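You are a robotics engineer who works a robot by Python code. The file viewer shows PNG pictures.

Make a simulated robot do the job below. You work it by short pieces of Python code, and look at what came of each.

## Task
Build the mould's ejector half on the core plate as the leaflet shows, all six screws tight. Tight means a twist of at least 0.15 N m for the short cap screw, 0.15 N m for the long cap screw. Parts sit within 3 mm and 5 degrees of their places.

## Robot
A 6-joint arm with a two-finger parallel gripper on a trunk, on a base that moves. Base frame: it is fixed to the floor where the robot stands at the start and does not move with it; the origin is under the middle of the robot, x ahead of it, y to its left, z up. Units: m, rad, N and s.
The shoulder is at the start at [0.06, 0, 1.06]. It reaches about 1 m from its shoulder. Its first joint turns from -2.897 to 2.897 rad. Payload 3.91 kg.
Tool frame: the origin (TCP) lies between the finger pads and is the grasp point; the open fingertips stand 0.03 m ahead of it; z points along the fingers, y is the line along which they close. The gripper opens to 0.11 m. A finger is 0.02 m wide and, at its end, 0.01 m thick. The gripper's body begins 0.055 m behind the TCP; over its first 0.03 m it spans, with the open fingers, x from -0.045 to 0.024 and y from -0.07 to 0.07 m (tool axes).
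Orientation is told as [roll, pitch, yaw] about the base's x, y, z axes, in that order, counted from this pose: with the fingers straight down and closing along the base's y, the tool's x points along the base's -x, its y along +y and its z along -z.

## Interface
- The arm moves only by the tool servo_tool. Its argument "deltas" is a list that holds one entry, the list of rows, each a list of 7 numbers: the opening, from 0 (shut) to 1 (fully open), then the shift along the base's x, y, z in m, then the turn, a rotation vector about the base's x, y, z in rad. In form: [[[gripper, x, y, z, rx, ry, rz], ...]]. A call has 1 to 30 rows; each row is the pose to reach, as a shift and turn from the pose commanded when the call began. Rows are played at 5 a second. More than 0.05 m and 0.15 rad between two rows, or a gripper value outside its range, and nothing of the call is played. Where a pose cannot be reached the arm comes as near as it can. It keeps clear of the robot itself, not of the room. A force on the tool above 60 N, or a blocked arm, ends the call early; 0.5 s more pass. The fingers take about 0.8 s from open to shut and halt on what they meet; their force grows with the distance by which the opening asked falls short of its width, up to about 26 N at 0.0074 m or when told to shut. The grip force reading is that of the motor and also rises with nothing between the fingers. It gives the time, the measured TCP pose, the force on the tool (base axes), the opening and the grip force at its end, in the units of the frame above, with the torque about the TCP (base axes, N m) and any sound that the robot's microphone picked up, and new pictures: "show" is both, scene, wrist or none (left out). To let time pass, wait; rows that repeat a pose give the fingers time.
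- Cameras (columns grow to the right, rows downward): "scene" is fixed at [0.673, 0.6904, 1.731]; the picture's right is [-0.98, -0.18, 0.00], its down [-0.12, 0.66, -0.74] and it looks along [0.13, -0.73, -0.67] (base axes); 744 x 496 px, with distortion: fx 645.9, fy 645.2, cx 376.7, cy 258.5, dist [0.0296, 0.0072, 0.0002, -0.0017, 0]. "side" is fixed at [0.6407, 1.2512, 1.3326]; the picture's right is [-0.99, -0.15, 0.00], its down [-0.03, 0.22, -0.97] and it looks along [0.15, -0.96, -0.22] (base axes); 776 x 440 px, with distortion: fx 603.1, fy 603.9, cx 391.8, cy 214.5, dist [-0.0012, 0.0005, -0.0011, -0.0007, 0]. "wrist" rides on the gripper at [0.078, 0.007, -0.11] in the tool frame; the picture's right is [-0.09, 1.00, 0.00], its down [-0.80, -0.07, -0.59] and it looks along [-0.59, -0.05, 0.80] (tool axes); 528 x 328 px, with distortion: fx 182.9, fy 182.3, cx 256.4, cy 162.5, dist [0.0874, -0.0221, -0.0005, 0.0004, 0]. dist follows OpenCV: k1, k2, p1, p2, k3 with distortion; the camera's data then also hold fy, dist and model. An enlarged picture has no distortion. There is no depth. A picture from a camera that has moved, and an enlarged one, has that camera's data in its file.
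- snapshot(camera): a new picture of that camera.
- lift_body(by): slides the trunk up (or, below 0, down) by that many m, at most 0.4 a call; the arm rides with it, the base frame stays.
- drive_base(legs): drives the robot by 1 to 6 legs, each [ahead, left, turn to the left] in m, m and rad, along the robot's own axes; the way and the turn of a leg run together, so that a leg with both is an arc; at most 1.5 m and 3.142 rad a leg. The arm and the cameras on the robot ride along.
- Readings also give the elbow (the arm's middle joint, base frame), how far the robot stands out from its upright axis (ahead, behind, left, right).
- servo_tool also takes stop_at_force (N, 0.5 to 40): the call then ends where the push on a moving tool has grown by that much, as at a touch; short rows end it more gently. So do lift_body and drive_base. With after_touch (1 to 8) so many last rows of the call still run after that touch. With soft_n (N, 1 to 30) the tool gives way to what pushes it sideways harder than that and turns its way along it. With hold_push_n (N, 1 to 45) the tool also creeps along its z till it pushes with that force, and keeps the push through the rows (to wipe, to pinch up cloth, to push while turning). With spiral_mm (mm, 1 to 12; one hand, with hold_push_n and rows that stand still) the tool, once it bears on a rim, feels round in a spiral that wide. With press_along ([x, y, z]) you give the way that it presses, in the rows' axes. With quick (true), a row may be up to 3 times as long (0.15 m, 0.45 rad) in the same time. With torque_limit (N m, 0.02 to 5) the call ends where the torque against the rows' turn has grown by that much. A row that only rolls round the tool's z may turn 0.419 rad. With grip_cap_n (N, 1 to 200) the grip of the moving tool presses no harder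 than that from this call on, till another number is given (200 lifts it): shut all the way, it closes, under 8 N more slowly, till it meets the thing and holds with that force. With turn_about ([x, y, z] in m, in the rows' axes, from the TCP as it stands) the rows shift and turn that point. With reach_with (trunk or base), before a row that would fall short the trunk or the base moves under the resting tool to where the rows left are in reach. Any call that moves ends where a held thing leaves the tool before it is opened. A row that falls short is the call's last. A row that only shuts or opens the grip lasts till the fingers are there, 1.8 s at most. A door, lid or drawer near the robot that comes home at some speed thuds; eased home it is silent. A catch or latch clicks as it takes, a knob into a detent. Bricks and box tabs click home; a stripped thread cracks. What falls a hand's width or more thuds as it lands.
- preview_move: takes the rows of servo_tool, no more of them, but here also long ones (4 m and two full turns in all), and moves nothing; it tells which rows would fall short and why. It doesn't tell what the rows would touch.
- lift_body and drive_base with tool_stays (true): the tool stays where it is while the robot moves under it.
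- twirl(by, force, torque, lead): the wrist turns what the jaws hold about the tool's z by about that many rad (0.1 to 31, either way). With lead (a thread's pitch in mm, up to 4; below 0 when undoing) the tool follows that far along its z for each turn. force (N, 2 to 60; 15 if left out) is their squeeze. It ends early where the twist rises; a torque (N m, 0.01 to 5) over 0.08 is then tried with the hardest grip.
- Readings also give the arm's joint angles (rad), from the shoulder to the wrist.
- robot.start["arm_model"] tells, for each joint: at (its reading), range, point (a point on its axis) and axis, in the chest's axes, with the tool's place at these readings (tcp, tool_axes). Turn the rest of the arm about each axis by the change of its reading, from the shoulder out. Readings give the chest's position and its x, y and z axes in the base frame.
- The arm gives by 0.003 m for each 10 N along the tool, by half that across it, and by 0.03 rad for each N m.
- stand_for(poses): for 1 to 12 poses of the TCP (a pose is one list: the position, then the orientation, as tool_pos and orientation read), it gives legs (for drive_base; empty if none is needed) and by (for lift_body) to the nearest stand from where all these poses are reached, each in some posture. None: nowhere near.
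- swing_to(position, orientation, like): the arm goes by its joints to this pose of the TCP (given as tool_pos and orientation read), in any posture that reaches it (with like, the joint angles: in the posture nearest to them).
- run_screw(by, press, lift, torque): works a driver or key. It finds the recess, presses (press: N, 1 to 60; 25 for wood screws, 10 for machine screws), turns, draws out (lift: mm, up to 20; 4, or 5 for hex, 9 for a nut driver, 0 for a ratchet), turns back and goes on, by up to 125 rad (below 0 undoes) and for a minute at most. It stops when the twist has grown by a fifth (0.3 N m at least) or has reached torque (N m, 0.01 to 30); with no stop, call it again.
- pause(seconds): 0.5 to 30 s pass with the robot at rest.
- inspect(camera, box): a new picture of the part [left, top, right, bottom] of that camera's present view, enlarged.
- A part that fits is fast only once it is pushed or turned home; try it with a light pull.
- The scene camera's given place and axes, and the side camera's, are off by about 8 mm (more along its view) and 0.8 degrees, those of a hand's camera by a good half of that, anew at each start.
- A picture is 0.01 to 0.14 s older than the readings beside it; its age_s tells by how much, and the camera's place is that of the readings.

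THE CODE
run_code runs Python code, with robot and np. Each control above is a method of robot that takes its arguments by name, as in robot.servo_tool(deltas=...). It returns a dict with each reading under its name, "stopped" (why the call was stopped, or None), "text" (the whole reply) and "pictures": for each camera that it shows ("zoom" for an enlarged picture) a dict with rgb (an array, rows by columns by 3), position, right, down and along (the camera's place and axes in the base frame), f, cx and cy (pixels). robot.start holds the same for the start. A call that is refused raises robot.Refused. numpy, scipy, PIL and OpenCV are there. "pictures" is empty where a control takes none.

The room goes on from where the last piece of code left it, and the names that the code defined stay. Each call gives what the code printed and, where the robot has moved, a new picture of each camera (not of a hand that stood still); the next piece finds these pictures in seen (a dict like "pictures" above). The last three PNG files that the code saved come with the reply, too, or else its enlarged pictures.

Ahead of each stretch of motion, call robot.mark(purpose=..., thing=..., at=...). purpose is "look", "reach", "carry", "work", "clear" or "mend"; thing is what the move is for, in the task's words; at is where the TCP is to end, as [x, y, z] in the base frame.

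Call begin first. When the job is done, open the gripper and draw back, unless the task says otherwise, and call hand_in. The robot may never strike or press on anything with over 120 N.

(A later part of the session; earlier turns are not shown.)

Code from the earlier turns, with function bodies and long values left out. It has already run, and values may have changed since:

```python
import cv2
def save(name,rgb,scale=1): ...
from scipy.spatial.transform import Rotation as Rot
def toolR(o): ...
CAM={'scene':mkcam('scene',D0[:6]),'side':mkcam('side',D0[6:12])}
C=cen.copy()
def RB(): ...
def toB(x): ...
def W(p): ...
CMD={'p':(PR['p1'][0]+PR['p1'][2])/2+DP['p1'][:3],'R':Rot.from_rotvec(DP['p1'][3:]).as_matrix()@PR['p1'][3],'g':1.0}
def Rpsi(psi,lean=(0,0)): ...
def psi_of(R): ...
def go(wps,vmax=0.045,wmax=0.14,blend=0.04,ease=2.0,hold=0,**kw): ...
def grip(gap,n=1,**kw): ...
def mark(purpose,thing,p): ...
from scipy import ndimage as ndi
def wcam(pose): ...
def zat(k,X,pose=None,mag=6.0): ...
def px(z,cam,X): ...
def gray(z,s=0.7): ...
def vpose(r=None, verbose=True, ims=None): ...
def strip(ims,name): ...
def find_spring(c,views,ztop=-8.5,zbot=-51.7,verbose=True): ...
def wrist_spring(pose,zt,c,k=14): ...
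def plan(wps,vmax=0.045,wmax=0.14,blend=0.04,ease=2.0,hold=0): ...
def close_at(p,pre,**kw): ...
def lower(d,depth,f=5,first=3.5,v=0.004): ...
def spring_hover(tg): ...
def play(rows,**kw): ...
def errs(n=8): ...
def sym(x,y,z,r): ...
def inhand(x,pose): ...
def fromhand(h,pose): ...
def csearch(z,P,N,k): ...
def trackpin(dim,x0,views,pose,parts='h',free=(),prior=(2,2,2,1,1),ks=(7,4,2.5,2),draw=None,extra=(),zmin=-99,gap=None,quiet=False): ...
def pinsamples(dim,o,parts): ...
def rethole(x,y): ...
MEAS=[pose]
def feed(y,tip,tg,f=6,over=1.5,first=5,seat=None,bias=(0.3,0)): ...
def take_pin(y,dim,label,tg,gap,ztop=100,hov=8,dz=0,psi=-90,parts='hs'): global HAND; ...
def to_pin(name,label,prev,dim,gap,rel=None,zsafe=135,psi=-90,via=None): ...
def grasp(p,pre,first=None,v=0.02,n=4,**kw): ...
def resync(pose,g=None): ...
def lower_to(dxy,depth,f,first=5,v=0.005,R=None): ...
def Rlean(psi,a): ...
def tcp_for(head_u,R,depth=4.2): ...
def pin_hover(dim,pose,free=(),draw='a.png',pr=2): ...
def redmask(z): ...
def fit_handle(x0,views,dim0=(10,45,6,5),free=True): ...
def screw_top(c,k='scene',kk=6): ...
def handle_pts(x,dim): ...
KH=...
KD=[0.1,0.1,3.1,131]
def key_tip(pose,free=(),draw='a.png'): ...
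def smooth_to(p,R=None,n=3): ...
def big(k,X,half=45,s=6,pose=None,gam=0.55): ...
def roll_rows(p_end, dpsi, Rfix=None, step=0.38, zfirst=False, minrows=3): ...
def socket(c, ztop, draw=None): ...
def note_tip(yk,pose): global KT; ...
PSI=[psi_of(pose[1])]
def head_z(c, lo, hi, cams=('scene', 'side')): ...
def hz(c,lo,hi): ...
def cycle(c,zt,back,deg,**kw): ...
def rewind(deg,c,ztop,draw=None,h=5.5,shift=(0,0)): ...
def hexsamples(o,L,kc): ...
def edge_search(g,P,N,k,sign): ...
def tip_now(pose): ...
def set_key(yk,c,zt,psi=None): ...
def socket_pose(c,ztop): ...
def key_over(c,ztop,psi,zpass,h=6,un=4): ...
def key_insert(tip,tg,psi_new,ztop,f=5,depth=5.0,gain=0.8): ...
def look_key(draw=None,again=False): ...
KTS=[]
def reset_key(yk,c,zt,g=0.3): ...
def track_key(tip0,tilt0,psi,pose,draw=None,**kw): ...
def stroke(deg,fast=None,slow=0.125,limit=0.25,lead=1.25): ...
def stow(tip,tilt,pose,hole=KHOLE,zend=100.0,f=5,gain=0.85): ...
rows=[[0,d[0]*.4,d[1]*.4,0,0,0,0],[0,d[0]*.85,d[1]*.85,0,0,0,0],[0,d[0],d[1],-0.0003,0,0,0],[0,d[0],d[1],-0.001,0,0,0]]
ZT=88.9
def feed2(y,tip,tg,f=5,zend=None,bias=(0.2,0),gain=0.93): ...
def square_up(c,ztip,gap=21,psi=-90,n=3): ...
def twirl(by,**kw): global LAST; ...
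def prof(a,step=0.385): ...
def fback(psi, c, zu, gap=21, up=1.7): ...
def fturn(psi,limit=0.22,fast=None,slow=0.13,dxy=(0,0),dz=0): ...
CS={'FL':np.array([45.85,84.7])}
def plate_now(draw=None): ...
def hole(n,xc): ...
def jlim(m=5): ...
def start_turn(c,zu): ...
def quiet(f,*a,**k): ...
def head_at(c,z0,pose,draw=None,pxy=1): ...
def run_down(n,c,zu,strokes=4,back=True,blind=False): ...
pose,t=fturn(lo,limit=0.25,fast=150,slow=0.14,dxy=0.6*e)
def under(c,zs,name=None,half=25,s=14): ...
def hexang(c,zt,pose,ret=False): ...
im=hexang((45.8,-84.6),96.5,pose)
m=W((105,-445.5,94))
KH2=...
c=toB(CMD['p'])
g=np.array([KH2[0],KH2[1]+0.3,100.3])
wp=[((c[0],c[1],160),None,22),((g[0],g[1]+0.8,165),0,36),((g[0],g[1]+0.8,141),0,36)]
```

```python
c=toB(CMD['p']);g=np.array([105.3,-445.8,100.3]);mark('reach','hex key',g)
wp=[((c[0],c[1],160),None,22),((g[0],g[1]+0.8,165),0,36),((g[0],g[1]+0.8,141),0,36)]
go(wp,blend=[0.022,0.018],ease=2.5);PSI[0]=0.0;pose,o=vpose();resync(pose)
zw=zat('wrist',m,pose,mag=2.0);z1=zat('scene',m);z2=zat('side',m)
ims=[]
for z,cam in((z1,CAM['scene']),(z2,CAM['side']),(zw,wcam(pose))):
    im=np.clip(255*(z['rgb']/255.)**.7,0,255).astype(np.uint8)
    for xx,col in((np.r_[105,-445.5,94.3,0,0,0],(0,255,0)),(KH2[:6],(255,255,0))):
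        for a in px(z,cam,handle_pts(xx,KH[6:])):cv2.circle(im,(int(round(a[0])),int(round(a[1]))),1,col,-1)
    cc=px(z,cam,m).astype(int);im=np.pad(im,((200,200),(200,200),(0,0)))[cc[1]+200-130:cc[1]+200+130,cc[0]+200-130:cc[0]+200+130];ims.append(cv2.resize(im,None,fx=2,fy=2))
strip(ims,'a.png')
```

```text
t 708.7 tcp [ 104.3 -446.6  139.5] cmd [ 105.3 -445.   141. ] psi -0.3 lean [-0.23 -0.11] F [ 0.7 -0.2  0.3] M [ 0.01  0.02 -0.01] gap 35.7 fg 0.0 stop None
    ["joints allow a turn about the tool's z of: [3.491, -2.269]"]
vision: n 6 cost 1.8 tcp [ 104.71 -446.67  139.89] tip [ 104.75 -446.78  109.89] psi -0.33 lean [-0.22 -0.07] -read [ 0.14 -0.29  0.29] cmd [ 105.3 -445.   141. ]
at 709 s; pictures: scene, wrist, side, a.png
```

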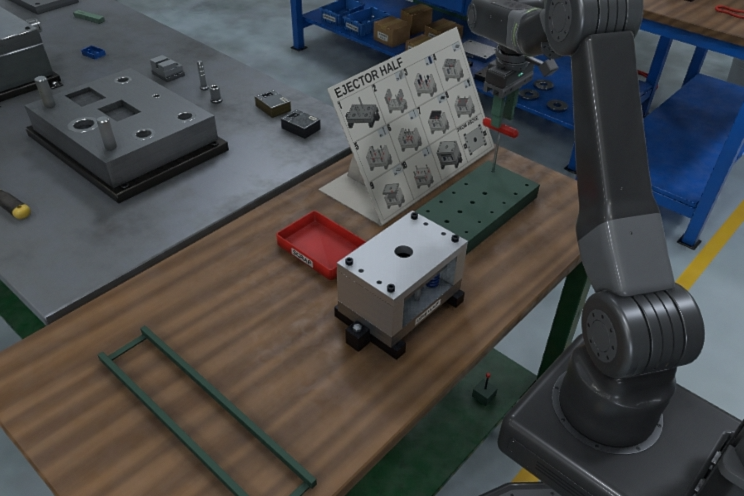

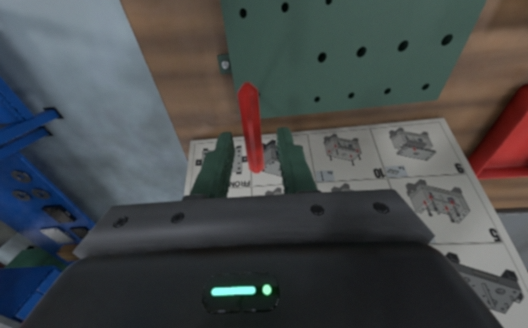

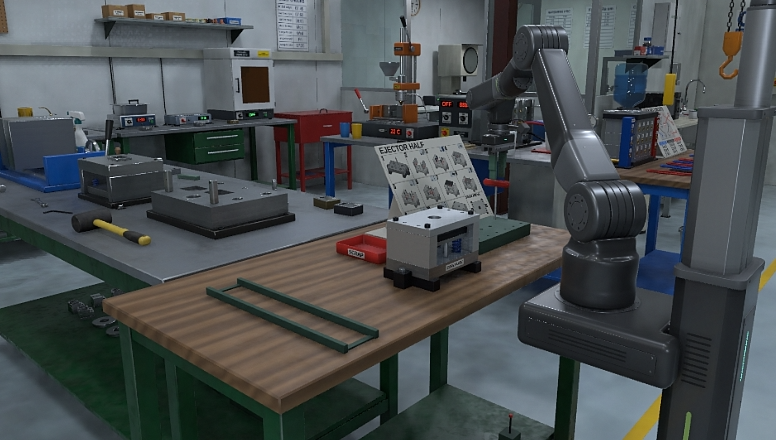

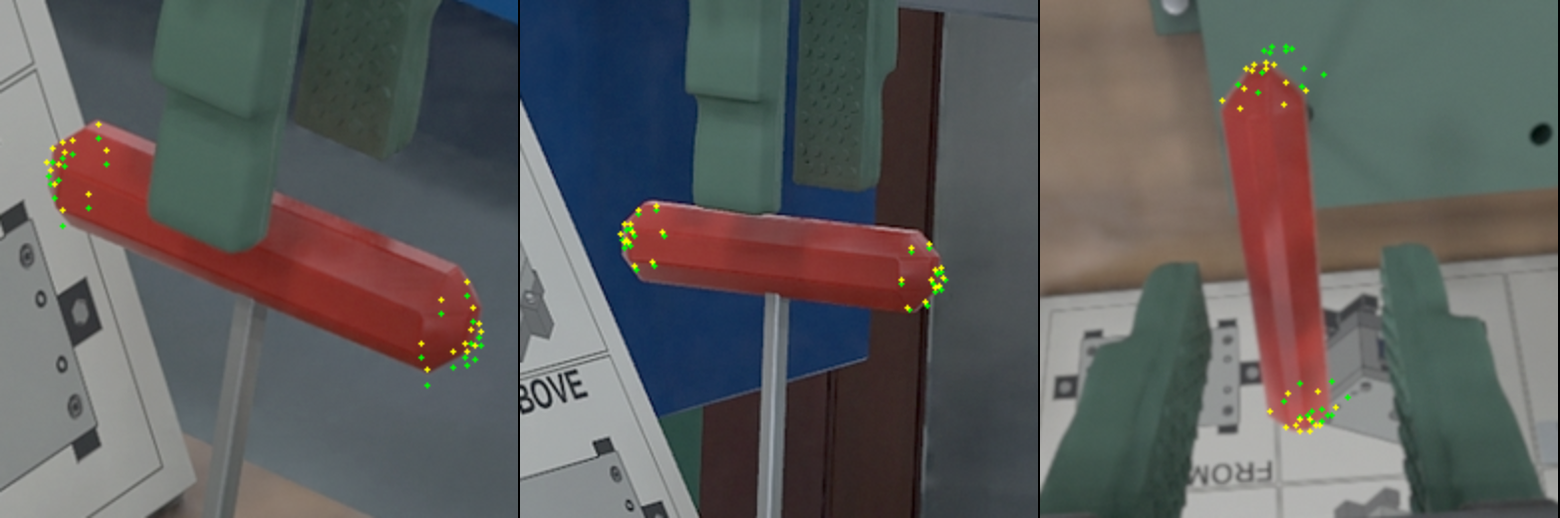

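```python
SK={}
ims=[]
for n in('FR','NL','FL','NR'):
    yh=head_at(CS[n],89.4,pose);zt=hz(yh[:2],95.5,98.5);cc,ang=socket_pose(yh[:2],zt);SK[n]=dict(c=(yh[:2]+cc)/2,zt=zt,ang=ang,zu=yh[2])
    im=big('scene',W((yh[0],yh[1],zt)),half=22,s=8,gam=0.4);z=zat('scene',W((yh[0],yh[1],zt)));c0=px(z,CAM['scene'],W((yh[0],yh[1],zt)))
    for a in (px(z,CAM['scene'],np.array([W((cc[0]+3.5*np.cos(a),cc[1]+3.5*np.sin(a),zt)) for a in np.radians(ang+np.arange(0,360,60))]))-c0+22)*8:cv2.circle(im,(int(a[0]),int(a[1])),2,(255,0,0),-1)
    ims.append(im)
strip(ims,'b.png');print(SK)
Rk=Rot.from_rotvec(RB()@np.radians([1.7+0.1,1.4+0.1,0.5])).as_matrix()@Rpsi(0)
d=W((108.1,-449.3,100.3))-CMD['p'];w=Rot.from_matrix(Rk@CMD['R'].T).as_rotvec();rows=[]
for t in np.linspace(0,1,5)[1:]:u=t*t*(3-2*t);s=min(1,t*1.35);s=s*s*(3-2*s);rows.append([(36-8*u)/110,d[0]*s,d[1]*s,d[2]*u]+list(w*s))
rows.append([0]+rows[-1][1:]);play([[float(v) for v in x] for x in rows]);pose,o=vpose();resync(pose)
strip([zat('scene',m)['rgb'],zat('side',m)['rgb']],'a.png')
```

```text
pin [ 45.93 -84.57  89.25  -0.08  -0.07] sd [0.09 0.12 0.08 0.19 0.19] dim [ 6.4  7.6  3.9 95. ] tip [ 46.04 -84.71  -5.75] n [38, 38, 0] inl 0.91
head proud by 0.35
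head top [96.72, 96.82]
socket centre [ 46.09 -84.89] corner angle 23.4 amp 10.9
pin [-46.33  84.78  89.4   -0.15  -0.11] sd [0.08 0.1  0.09 0.2  0.2 ] dim [ 6.4  7.6  3.9 95. ] tip [-46.15  84.54  -5.6 ] n [38, 38, 0] inl 0.7
head proud by 0.5
head top [96.98, 97.04]
socket centre [-46.09  84.49] corner angle 9.3 amp 6.1
pin [45.87 84.79 89.59 -0.04 -0.08] sd [0.09 0.09 0.07 0.19 0.19] dim [ 6.4  7.6  3.9 95. ] tip [45.99 84.74 -5.41] n [38, 38, 0] inl 0.74
head proud by 0.69
head top [97.2, 97.36]
socket centre [46.05 84.6 ] corner angle 24.3 amp 9.7
pin [-46.29 -84.57  89.28  -0.1   -0.04] sd [0.08 0.12 0.08 0.19 0.19] dim [ 6.4  7.6  3.9 95. ] tip [-46.22 -84.74  -5.72] n [38, 38, 0] inl 0.78
head proud by 0.38
head top [96.74, 96.92]
socket centre [-46.38 -84.52] corner angle 28.0 amp 9.9
{'FR': {'c': array([ 46.0075, -84.729 ]), 'zt': 96.77, 'ang': np.float64(23.42483209062871), 'zu': np.float64(89.25259446233157)}, 'NL': {'c': array([-46.2139,  84.6374]), 'zt': 97.01, 'ang': np.float64(9.333456903845953), 'zu': np.float64(89.40238602021957)}, 'FL': {'c': array([45.9601, 84.6976]), 'zt': 97.28, 'ang': np.float64(24.295659216927344), 'zu': np.float64(89.59364121291665)}, 'NR': {'c': array([-46.3357, -84.5457]), 'zt': 96.83, 'ang': np.float64(28.043417174674804), 'zu': np.float64(89.28235832399096)}}
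t 710.6 tcp [ 109.  -448.6   99.9] cmd [ 108.1 -449.3  100.3] psi 0.0 lean [1.43 1.49] F [-0.4  0.6  0.8] M [0.02 0.01 0.01] gap 15.3 fg 25.8 stop None
    ["joints allow a turn about the tool's z of: [3.491, -2.269]"]
vision: n 6 cost 1.7 tcp [ 108.44 -449.38  100.76] tip [ 107.68 -448.55   70.79] psi 0.12 lean [1.59 1.44] -read [-0.01 -0.58 -0.04] cmd [ 108.1 -449.3  100.3]
at 711 s; pictures: scene, wrist, side, b.png, a.png
```

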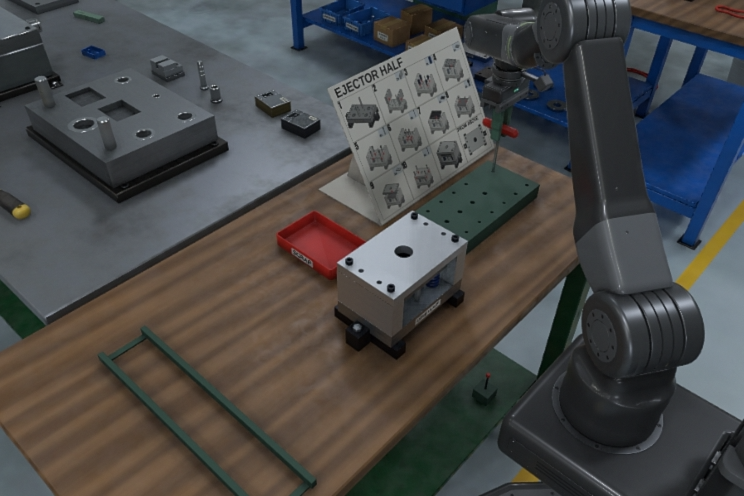

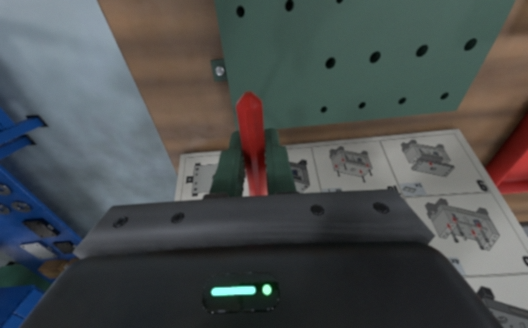

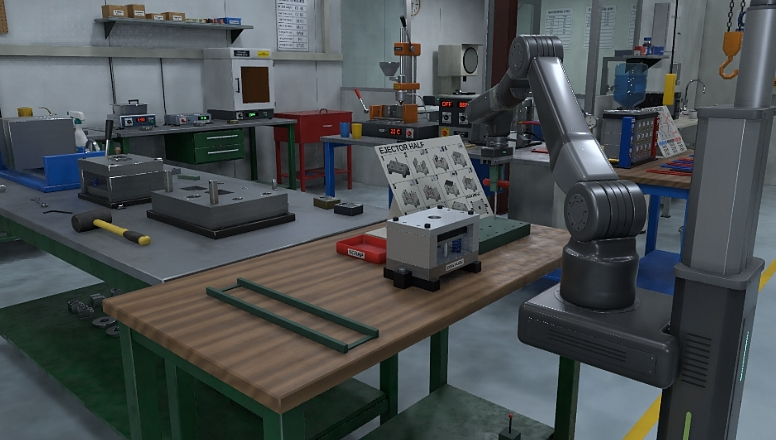

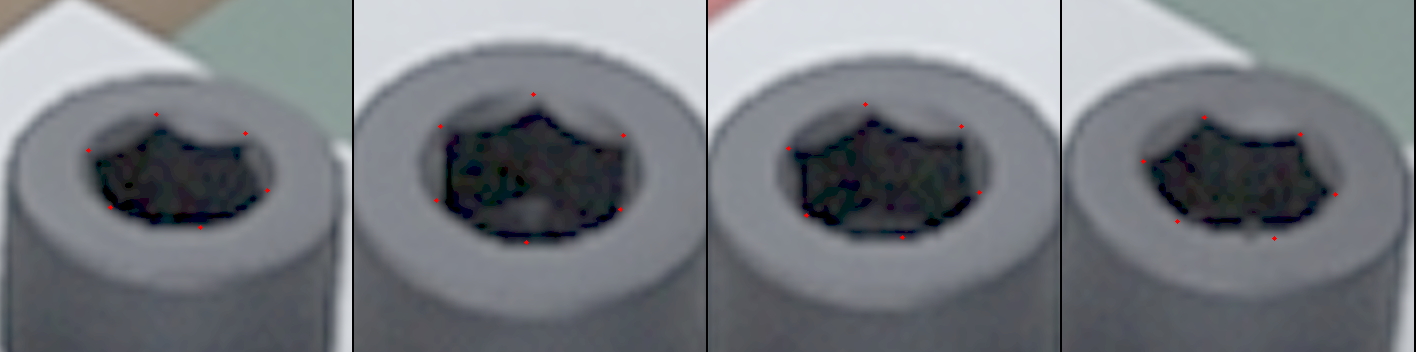

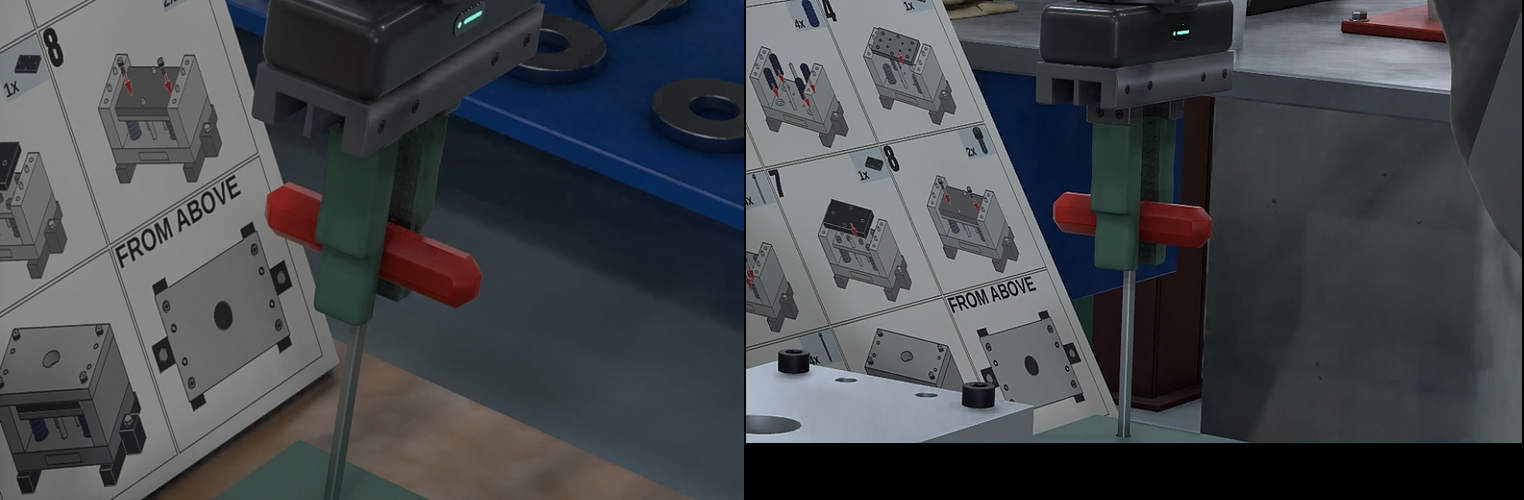

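```python
KTS.clear();KT=pose[1].T@(W((104.6,-445.1,-46.3))-pose[0]);print(KT*1e3);KEYGRASP2=pose
s=SK['FR'];psi=s['ang']+60-1;Rn=Rpsi(psi);p1=toB(W((s['c'][0],s['c'][1]-0.5,s['zt']+6))-Rn@KT);c=toB(CMD['p'])
mark('carry','hex key',p1-[0,0,10])
wp=[((c[0]+0.5,c[1]-0.6,175),None,None),((p1[0]+18,p1[1]-110,264),psi-22,None),((p1[0],p1[1],264),psi,None),(p1,psi,None)]
rows=plan(wp,blend=[0.035,0.06,0.012],ease=3);print(len(rows));print(np.round([toB(CMD['p']+np.array(r[1:4]))-[0,0,147] for r in rows],0).tolist())
play(rows);PSI[0]=psi;yk=look_key('a.png')
```

```text
[  0.1332   0.1876 147.1765]
18
[[108.0, -449.0, -39.0], [109.0, -450.0, -19.0], [108.0, -448.0, 10.0], [106.0, -431.0, 32.0], [100.0, -401.0, 45.0], [95.0, -368.0, 57.0], [89.0, -335.0, 68.0], [83.0, -303.0, 79.0], [77.0, -270.0, 91.0], [72.0, -237.0, 102.0], [66.0, -203.0, 111.0], [60.0, -168.0, 116.0], [54.0, -130.0, 117.0], [48.0, -96.0, 117.0], [47.0, -89.0, 115.0], [46.0, -86.0, 110.0], [46.0, -85.0, 106.0], [46.0, -85.0, 103.0]]
t 715.3 tcp [ 46.2 -84.7 249. ] cmd [ 46.2 -85.1 249.9] psi 82.2 lean [ 0.07 -0.36] F [ 0.7  0.2 -1. ] M [0.02 0.01 0.01] gap 15.3 fg 25.9 stop None
    ["joints allow a turn about the tool's z of: [4.363, -1.571]"]
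key tip [ 46.48 -83.32 103.57   0.57  -0.12] pred [ 47.02 -84.58 102.97] inl 0.92
tip in hand [ -0.9    0.75 146.67] [ -0.38   0.47 146.92]
at 715 s; pictures: scene, wrist, side, a.png
```

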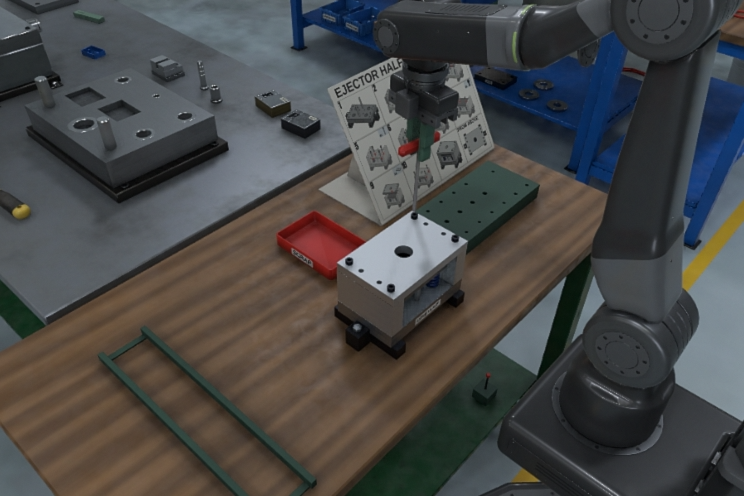

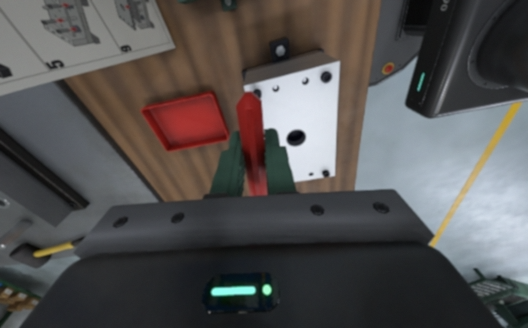

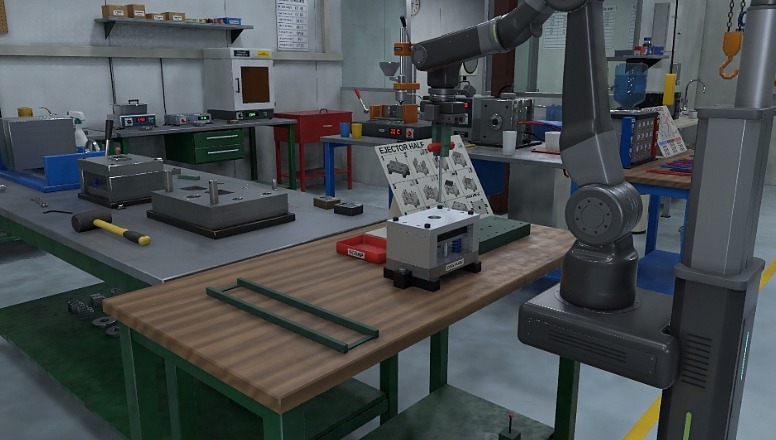

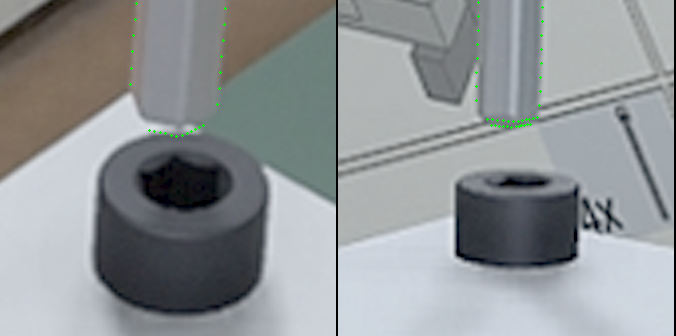

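```python
def tipview(tips,psi,c,zt,name='a.png'):
    m=W((c[0],c[1],zt+3));ims=[]
    for k in('scene','side'):
        z=zat(k,m);cc=px(z,CAM[k],m);s=10;half=32
        M=np.array([[s,0,half*s-cc[0]*s],[0,s,half*s-cc[1]*s]],float)
        im=cv2.warpAffine(z['rgb'],M,(2*half*s,2*half*s),flags=cv2.INTER_CUBIC).astype(float);lo,hi=np.percentile(im,[0.3,99.8]);im=(np.clip((im-lo)/(hi-lo),0,1)**.8*255).astype(np.uint8)
        for t,col in zip(list(tips)+[None],((255,0,0),(255,255,0),(0,255,0))[:len(tips)]+((0,255,0),)):
            P=np.array([W(np.array(t)+3.46*np.array([np.cos(a),np.sin(a),0])) for a in np.radians(psi+np.arange(0,360,60))]) if t is not None else np.array([W((c[0]+6.4*np.cos(a),c[1]+6.4*np.sin(a),zt)) for a in np.radians(np.arange(0,360,15))])
            for a in (px(z,CAM[k],P)-cc+half)*s:cv2.circle(im,(int(a[0]),int(a[1])),3 if t is not None else 2,col,-1)
        ims.append(im)
    strip(ims,name)
tipview([(47.05,-84.2,103.5),yk[:3]],psi,s['c'],s['zt'])
```

```text
at 715 s; pictures: a.png
```

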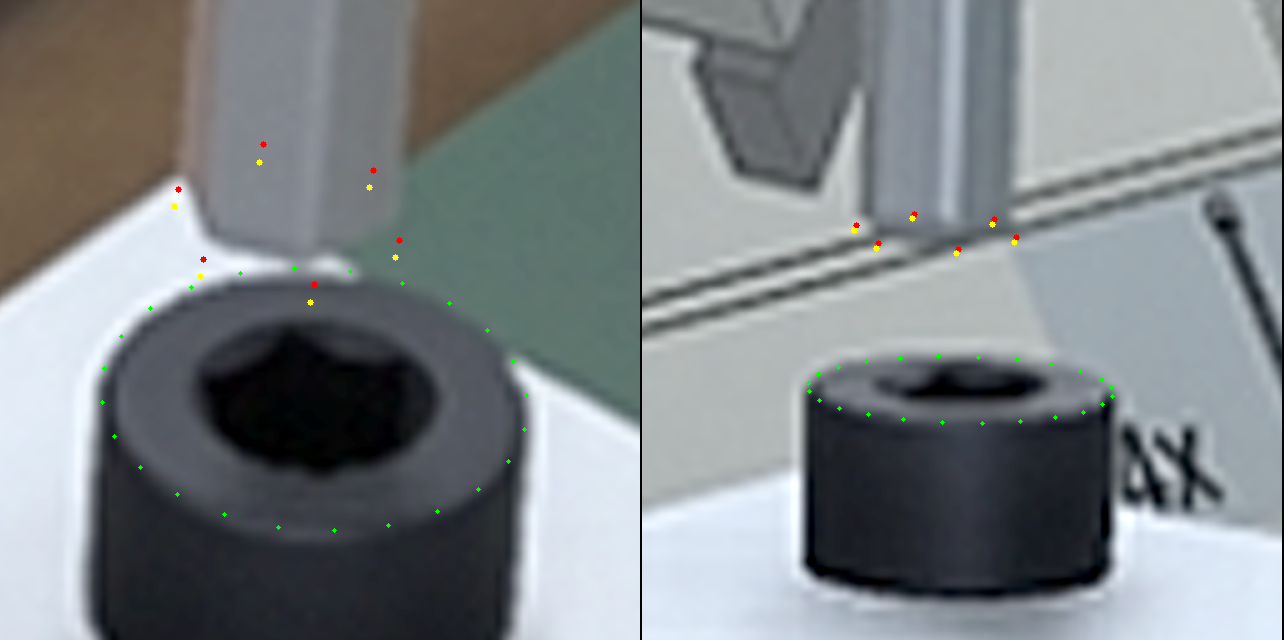

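```python
pose=MEAS[0];tip=np.array([47.5,-84.9,103.6]);KTS.clear();KT=pose[1].T@(W(tip)-pose[0]);KTS.append(KT.copy());print(KT*1e3)
mark('work','long cap screw',toB(pose[0])+[-1.5,0,-11])
pose,sunk=key_insert(tip,s['c'],PSI[0],s['zt'],depth=4.6,gain=0.65)
tipview([tip_now(pose)],PSI[0],s['c'],s['zt'])
```

```text
[  0.3826  -0.3316 146.5501]
t 716.9 tcp [ 45.3 -84.  238.5] cmd [ 45.5 -84.8 238.7] psi 82.2 lean [-0.03 -0.23] F [-0.9 -0.9  0.3] M [-0.08  0.08  0.02] gap 15.3 fg 26.5 stop None
    ["joints allow a turn about the tool's z of: [4.363, -1.571]"]
tip [ 46.17 -84.81  92.89] below head top 3.88
at 717 s; pictures: scene, wrist, side, a.png
```

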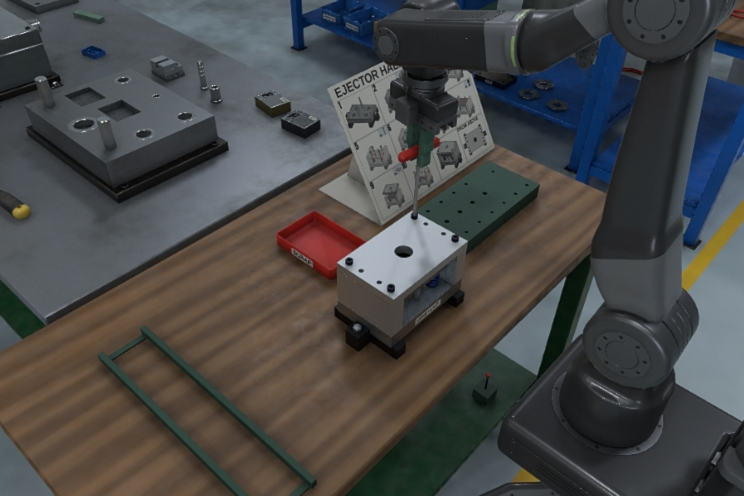

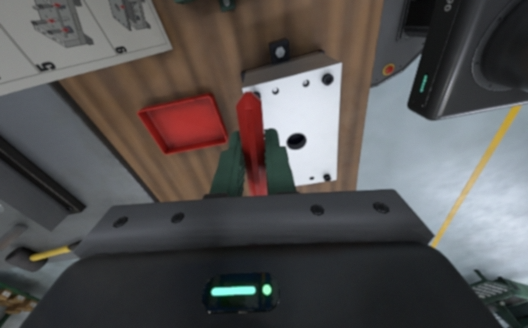

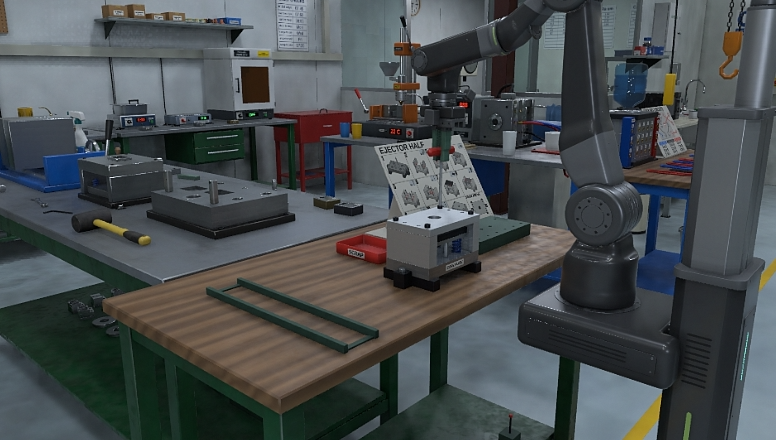

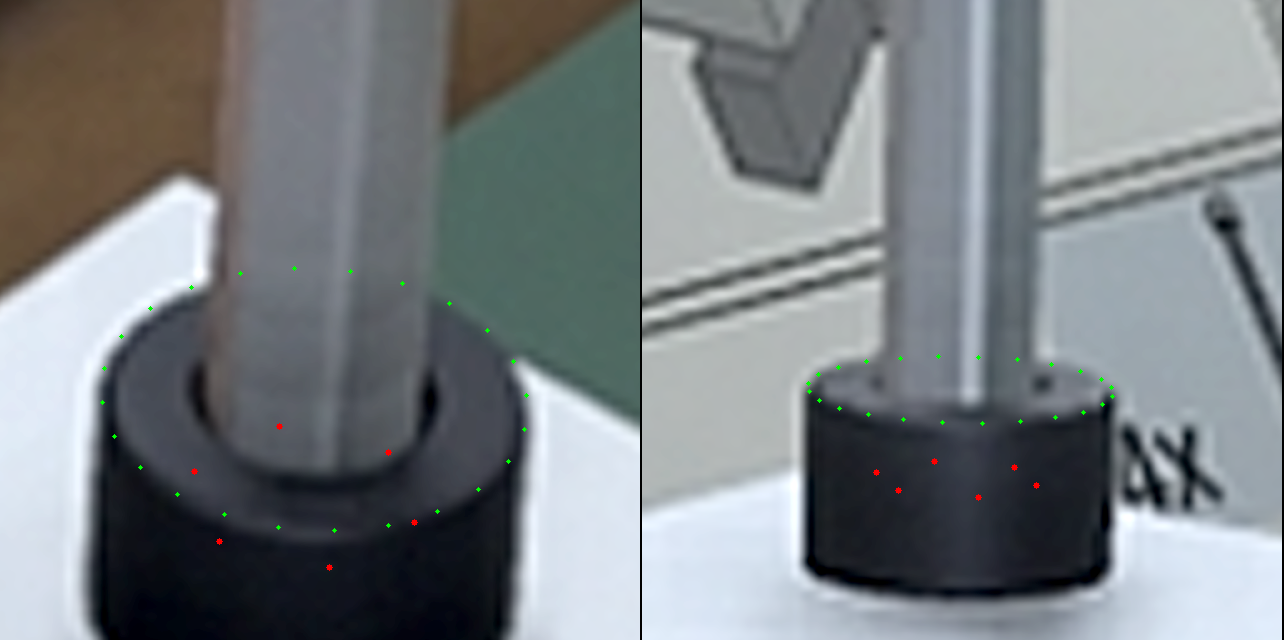

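```python
r=stroke(180,fast=0,slow=0.11,limit=0.3);print(r['text'])
pose,o=vpose();resync(pose,1.0);print(PSI);zt=hz(s['c'],95.5,98.5)
```

```text
t 718.1 tcp [ 45.1 -84.  238.7] cmd [ 45.1 -84.  238.7] psi 69.2 lean [-0.05 -0.29] F [ 0.2 -0.3 -0.7] M [ 0.02  0.01 -0.04] gap 15.3 fg 26.2 stop stopped in row 4: the torque grew by the amount asked; the commanded pose is now the measured one
    ["joints allow a turn about the tool's z of: [4.189, -1.745]", 'stopped in row 4: the torque grew by the amount asked; the commanded pose is now the measured one']
turned 13.2
clock: 718.1
tool_pos: [0.7547, -0.2149, 1.1406]
orientation: [-0.005, -0.001, 0.646]
contact_force: [0.0, -0.4, -0.7]
moment: [0.02, 0.0, -0.04]
finger_gap: 0.0153
finger_force: 26.2
joint angles: [-0.047, 0.332, 0.0, 1.487, 0.0, 1.318, -1.166]
elbow: [0.4922, 0.0092, 1.4858]
joints allow a turn about the tool's z of: [4.189, -1.745]
trunk travel left (down, up): [-0.475, 0.065]
robot x, y, heading: [0.3607, 0.0893, -0.565]
stands out: [0.555, 0.28, 0.28, 0.28]
chest position: [0.3613, 0.0881, 1.0595]
chest axes: [[0.8431, -0.5377, -0.0007], [0.5377, 0.8431, 0.0], [0.0006, -0.0004, 1.0]]
stopped in row 4: the torque grew by the amount asked; the commanded pose is now the measured one
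vision: n 4 cost 1.0 tcp [ 45.35 -84.48 239.49] tip [ 45.48 -84.43 209.49] psi 69.2 lean [ 0.08 -0.25] -read [ 0.66 -0.51 -0.13] cmd [ 45.08 -84.   238.74]
[np.float64(69.17821084721223)]
head top [96.54, 96.86]
at 718 s; pictures: scene, wrist, side, 1492_zoom.png, 1493_zoom.png, 1494_zoom.png
```

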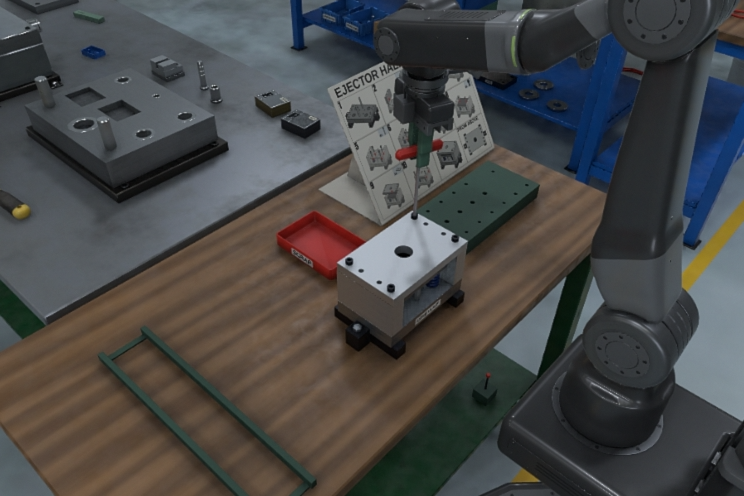

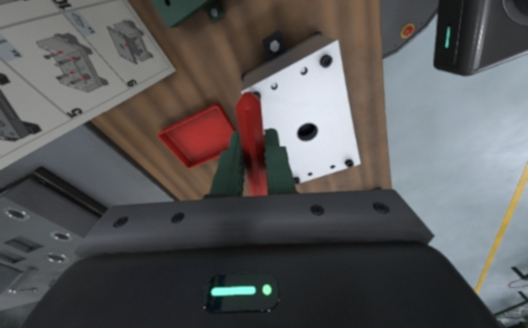

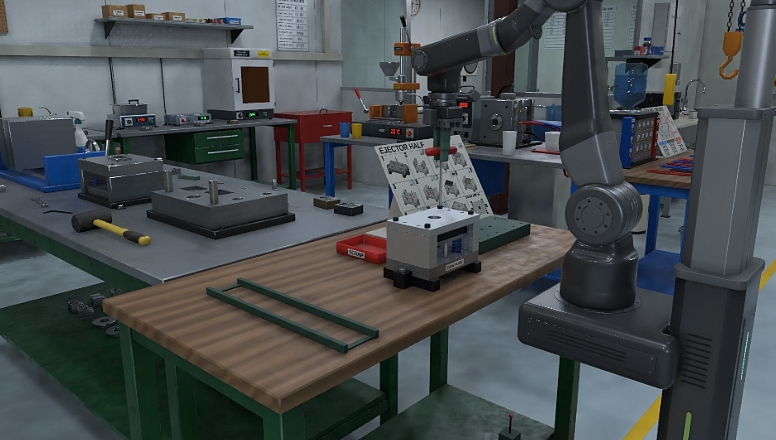

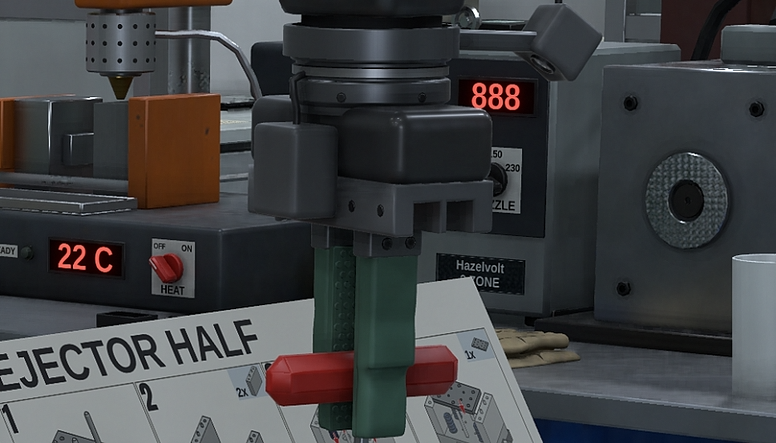

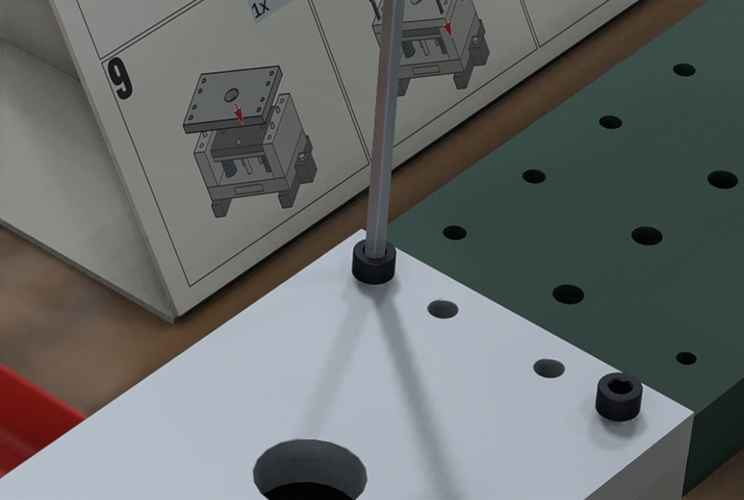

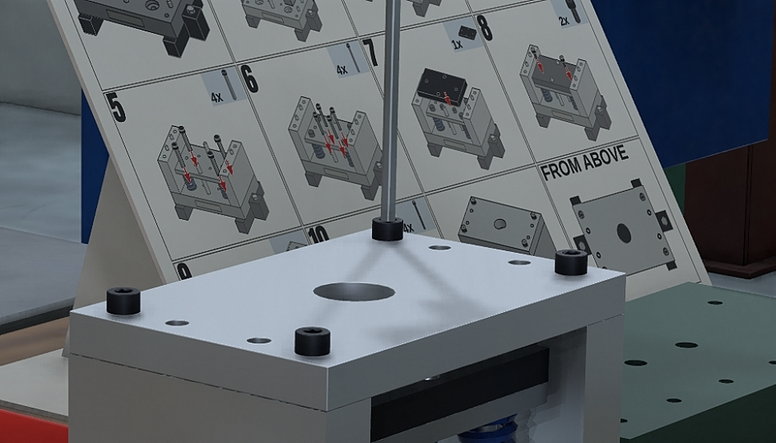

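```python
def steady(deg=2.5):
    ax=-CMD['R'][:,2];a=np.radians(deg)
    r=play([[0,0,0,0]+[float(v) for v in -ax*a*u] for u in(0.35,0.65,0.85,0.96,1,1)]);PSI[0]-=deg;return r
r=steady(2.5)
```

```text
t 719.3 tcp [ 45.2 -84.3 238.3] cmd [ 45.3 -84.5 239.5] psi 66.8 lean [ 0.02 -0.38] F [-1.4  0.   1.6] M [0.1  0.14 0.04] gap 15.3 fg 25.9 stop None
    ["joints allow a turn about the tool's z of: [4.014, -1.745]"]
at 719 s; pictures: scene, wrist, side
```

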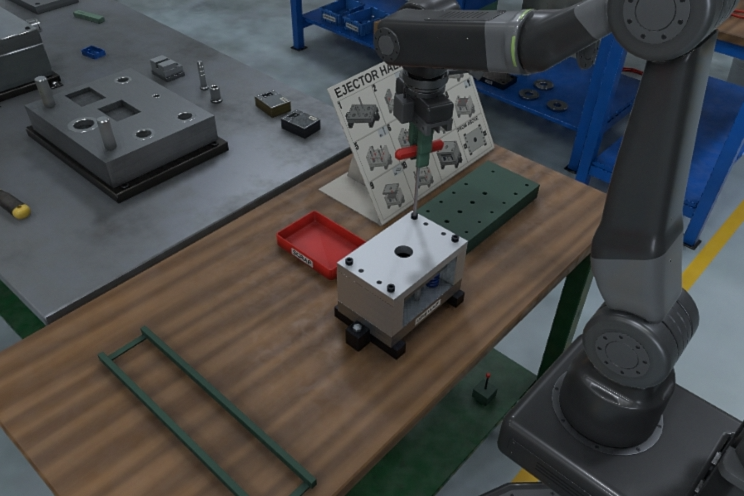

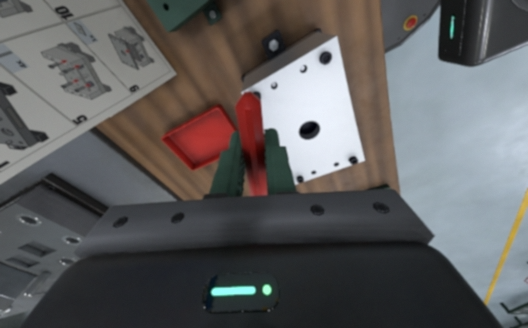

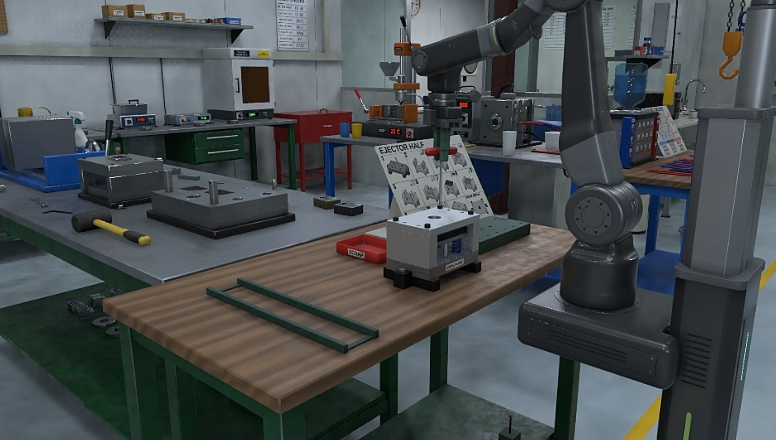

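```python
def creep(deg=24,step=1.2,limit=0.26):
    R0=CMD['R'].copy();ax=-R0[:,2];A=np.radians(np.arange(step,deg+0.01,step))
    r=play([[0,0,0,0]+[float(v) for v in -ax*a] for a in A],torque_limit=limit);pn=psi_of(toolR(r['orientation']))
    got=PSI[0]-((PSI[0]-pn+5)%360-5) if r['stopped'] else PSI[0]-np.degrees(A[-1])
    if r['stopped']:CMD['R']=Rot.from_rotvec(ax*np.radians(got-PSI[0])).as_matrix()@R0
    print('turned',round(PSI[0]-got,1));PSI[0]=got;return r
r=creep()
```

```text
t 720.4 tcp [ 45.3 -83.6 238.4] cmd [ 45.3 -83.6 238.4] psi 65.0 lean [-0.12 -0.13] F [-0.3 -1.5 -1.5] M [-0.06  0.03  0.23] gap 15.3 fg 25.5 stop stopped in row 4: the torque grew by the amount asked; the commanded pose is now the measured one
    ["joints allow a turn about the tool's z of: [4.014, -1.92]", 'stopped in row 4: the torque grew by the amount asked; the commanded pose is now the measured one']
turned 1.7
at 720 s; pictures: scene, wrist, side
```

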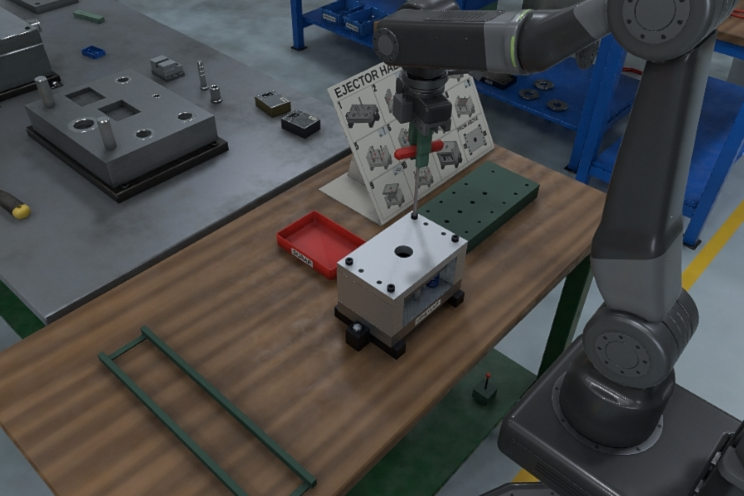

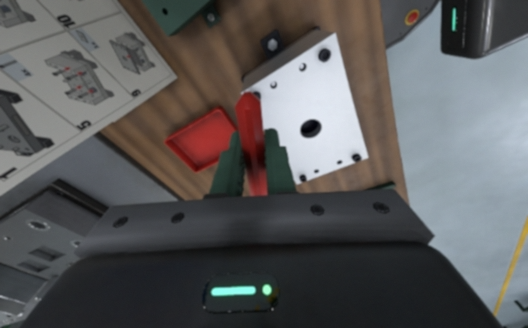

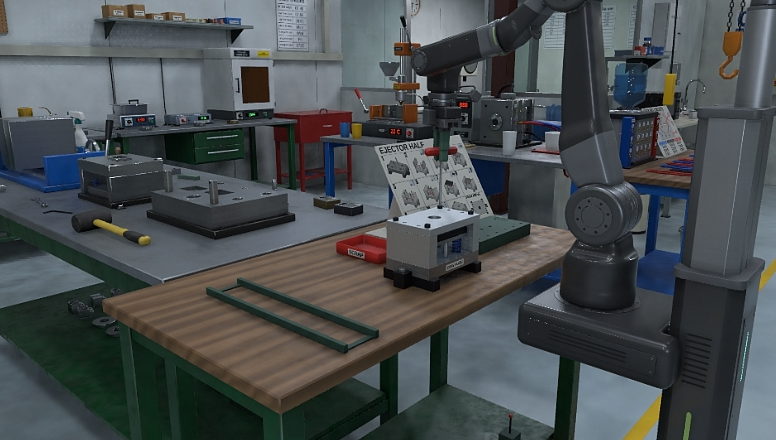

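```python
pose,o=vpose();resync(pose,1.0)
s=SK['NL'];psi=67.5;mark('carry','hex key',(s['c'][0],s['c'][1],s['zt']-4+146.5))
yk=key_over(s['c'],s['zt'],psi,110,h=9,un=3)
tipview([yk[:3]],PSI[0],s['c'],s['zt']+0,'b.png')
```

```text
vision: n 3 cost 0.3 tcp [ 45.65 -84.19 239.18] tip [ 45.73 -84.23 209.18] psi 64.93 lean [-0.08 -0.14] -read [ 0.38  0.07 -0.02] cmd [ 45.31 -83.61 238.44]
t 723.6 tcp [-47.2  87.1 252. ] cmd [-46.4  85.1 252.6] psi 67.4 lean [-0.19  0.14] F [-0.4  0.2 -0.2] M [ 0.01 -0.02 -0.01] gap 15.3 fg 26.0 stop None
    ["joints allow a turn about the tool's z of: [3.665, -2.269]"]
key tip [-46.94  86.16 105.33   0.13   0.31] pred [-46.45  85.81 105.47] inl 0.94
tip in hand [  0.28   0.18 146.68] [  0.35  -0.16 146.59]
at 724 s; pictures: scene, wrist, side, a.png, b.png
```

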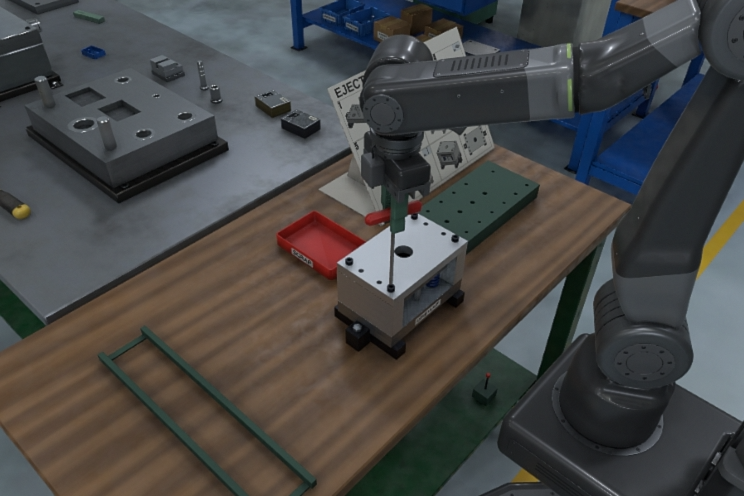

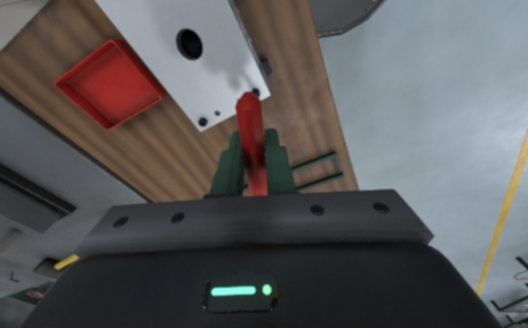

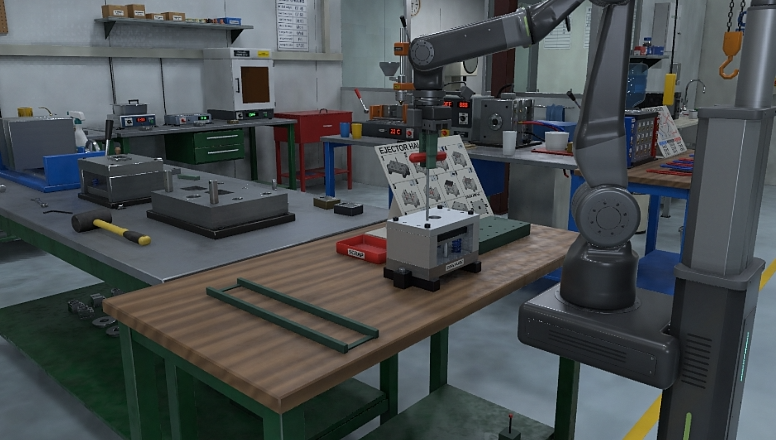

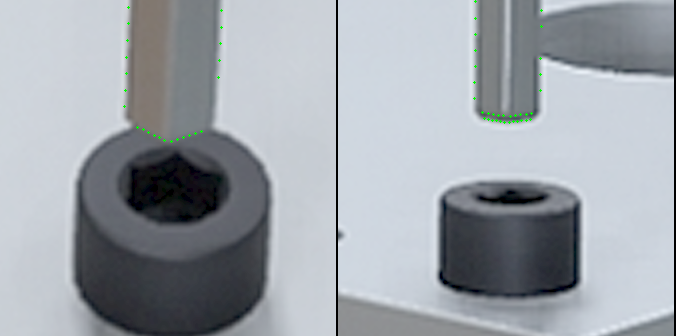

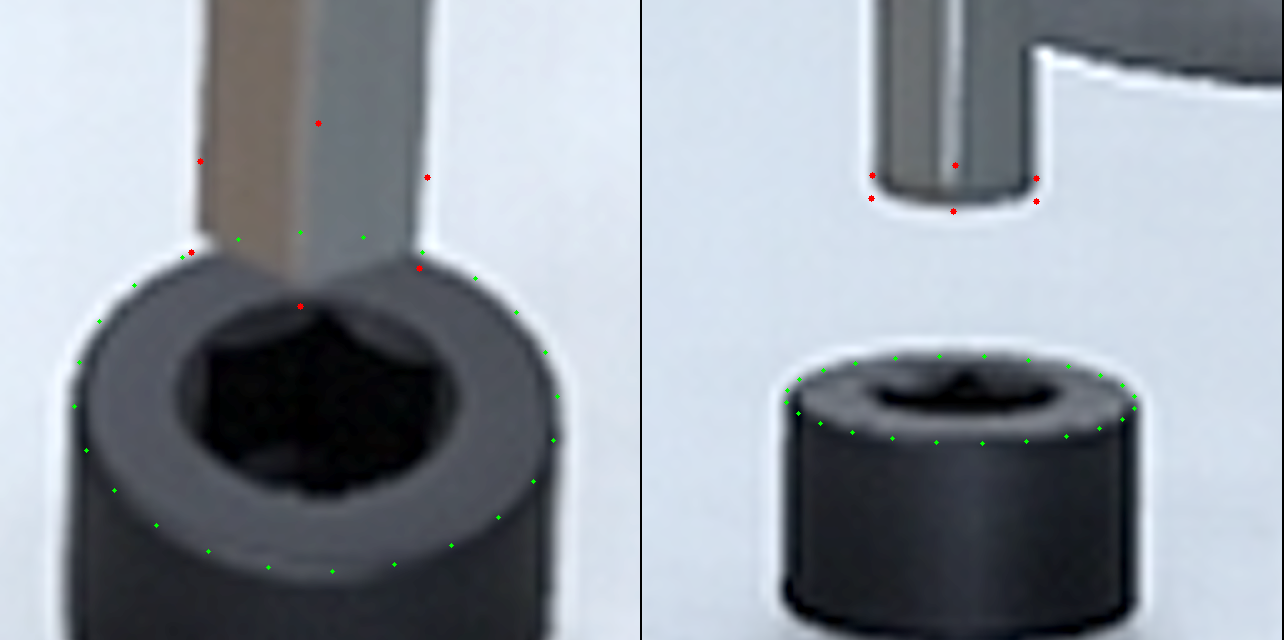

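```python
def tighten(n,tip,gain=0.65,dpsi=0):
    s=SK[n];mark('work','long cap screw',(s['c'][0],s['c'][1],s['zt']-4+146.5))
    pose,sunk=key_insert(np.array(tip),s['c'],PSI[0]+dpsi,s['zt'],depth=4.8,gain=gain)
    if sunk<2.8:
        tipview([tip_now(pose)],PSI[0],s['c'],s['zt']);print('NOT IN');return None
    return turn_tight(n)
def turn_tight(n):
    s=SK[n];lo,hi=jlim();free=max(0,(s['zt']-96.8)/1.25*360-70)
    r=stroke(min(PSI[0]-lo,free+175),fast=free,slow=0.11,limit=0.3);pose,o=vpose();resync(pose,1.0);print('psi',PSI,'tip',tip_now(pose).round(2));s['zt2']=hz(s['c'],95.5,98.5);s['stopped']=r['stopped'];return r
r=tighten('NL',(-46.75,85.95,105.4),dpsi=-1.5)
```

```text
t 725.1 tcp [-45.4  85.2 239.6] cmd [-45.8  85.3 238.9] psi 66.1 lean [-0.16  0.07] F [ 0.7  1.1 -1. ] M [ 0.04 -0.1   0.  ] gap 15.3 fg 25.8 stop None
    ["joints allow a turn about the tool's z of: [3.491, -2.269]"]
tip [-46.52  84.26  93.57] below head top 3.44
t 730.9 tcp [-46.8  85.5 238.1] cmd [-46.8  85.5 238.1] psi -50.4 lean [0.09 0.07] F [ 0.8  0.  -2.3] M [ 0.05 -0.06 -0.01] gap 15.3 fg 25.8 stop stopped in row 19: the torque grew by the amount asked; the commanded pose is now the measured one
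    ["joints allow a turn about the tool's z of: [1.571, -4.363]", 'stopped in row 19: the torque grew by the amount asked; the commanded pose is now the measured one']
turned 116.4
vision: n 9 cost 1.2 tcp [-46.53  84.3  239.53] tip [-46.48  84.28 209.53] psi -50.27 lean [-0.03 -0.09] -read [ 0.26 -0.75  0.43] cmd [-46.77  85.53 238.14]
psi [np.float64(-50.39779451535344)] tip [-46.33  84.56  92.85]
head top [96.6, 96.76]
at 731 s; pictures: scene, wrist, side, 1521_zoom.png, 1522_zoom.png, 1523_zoom.png
```

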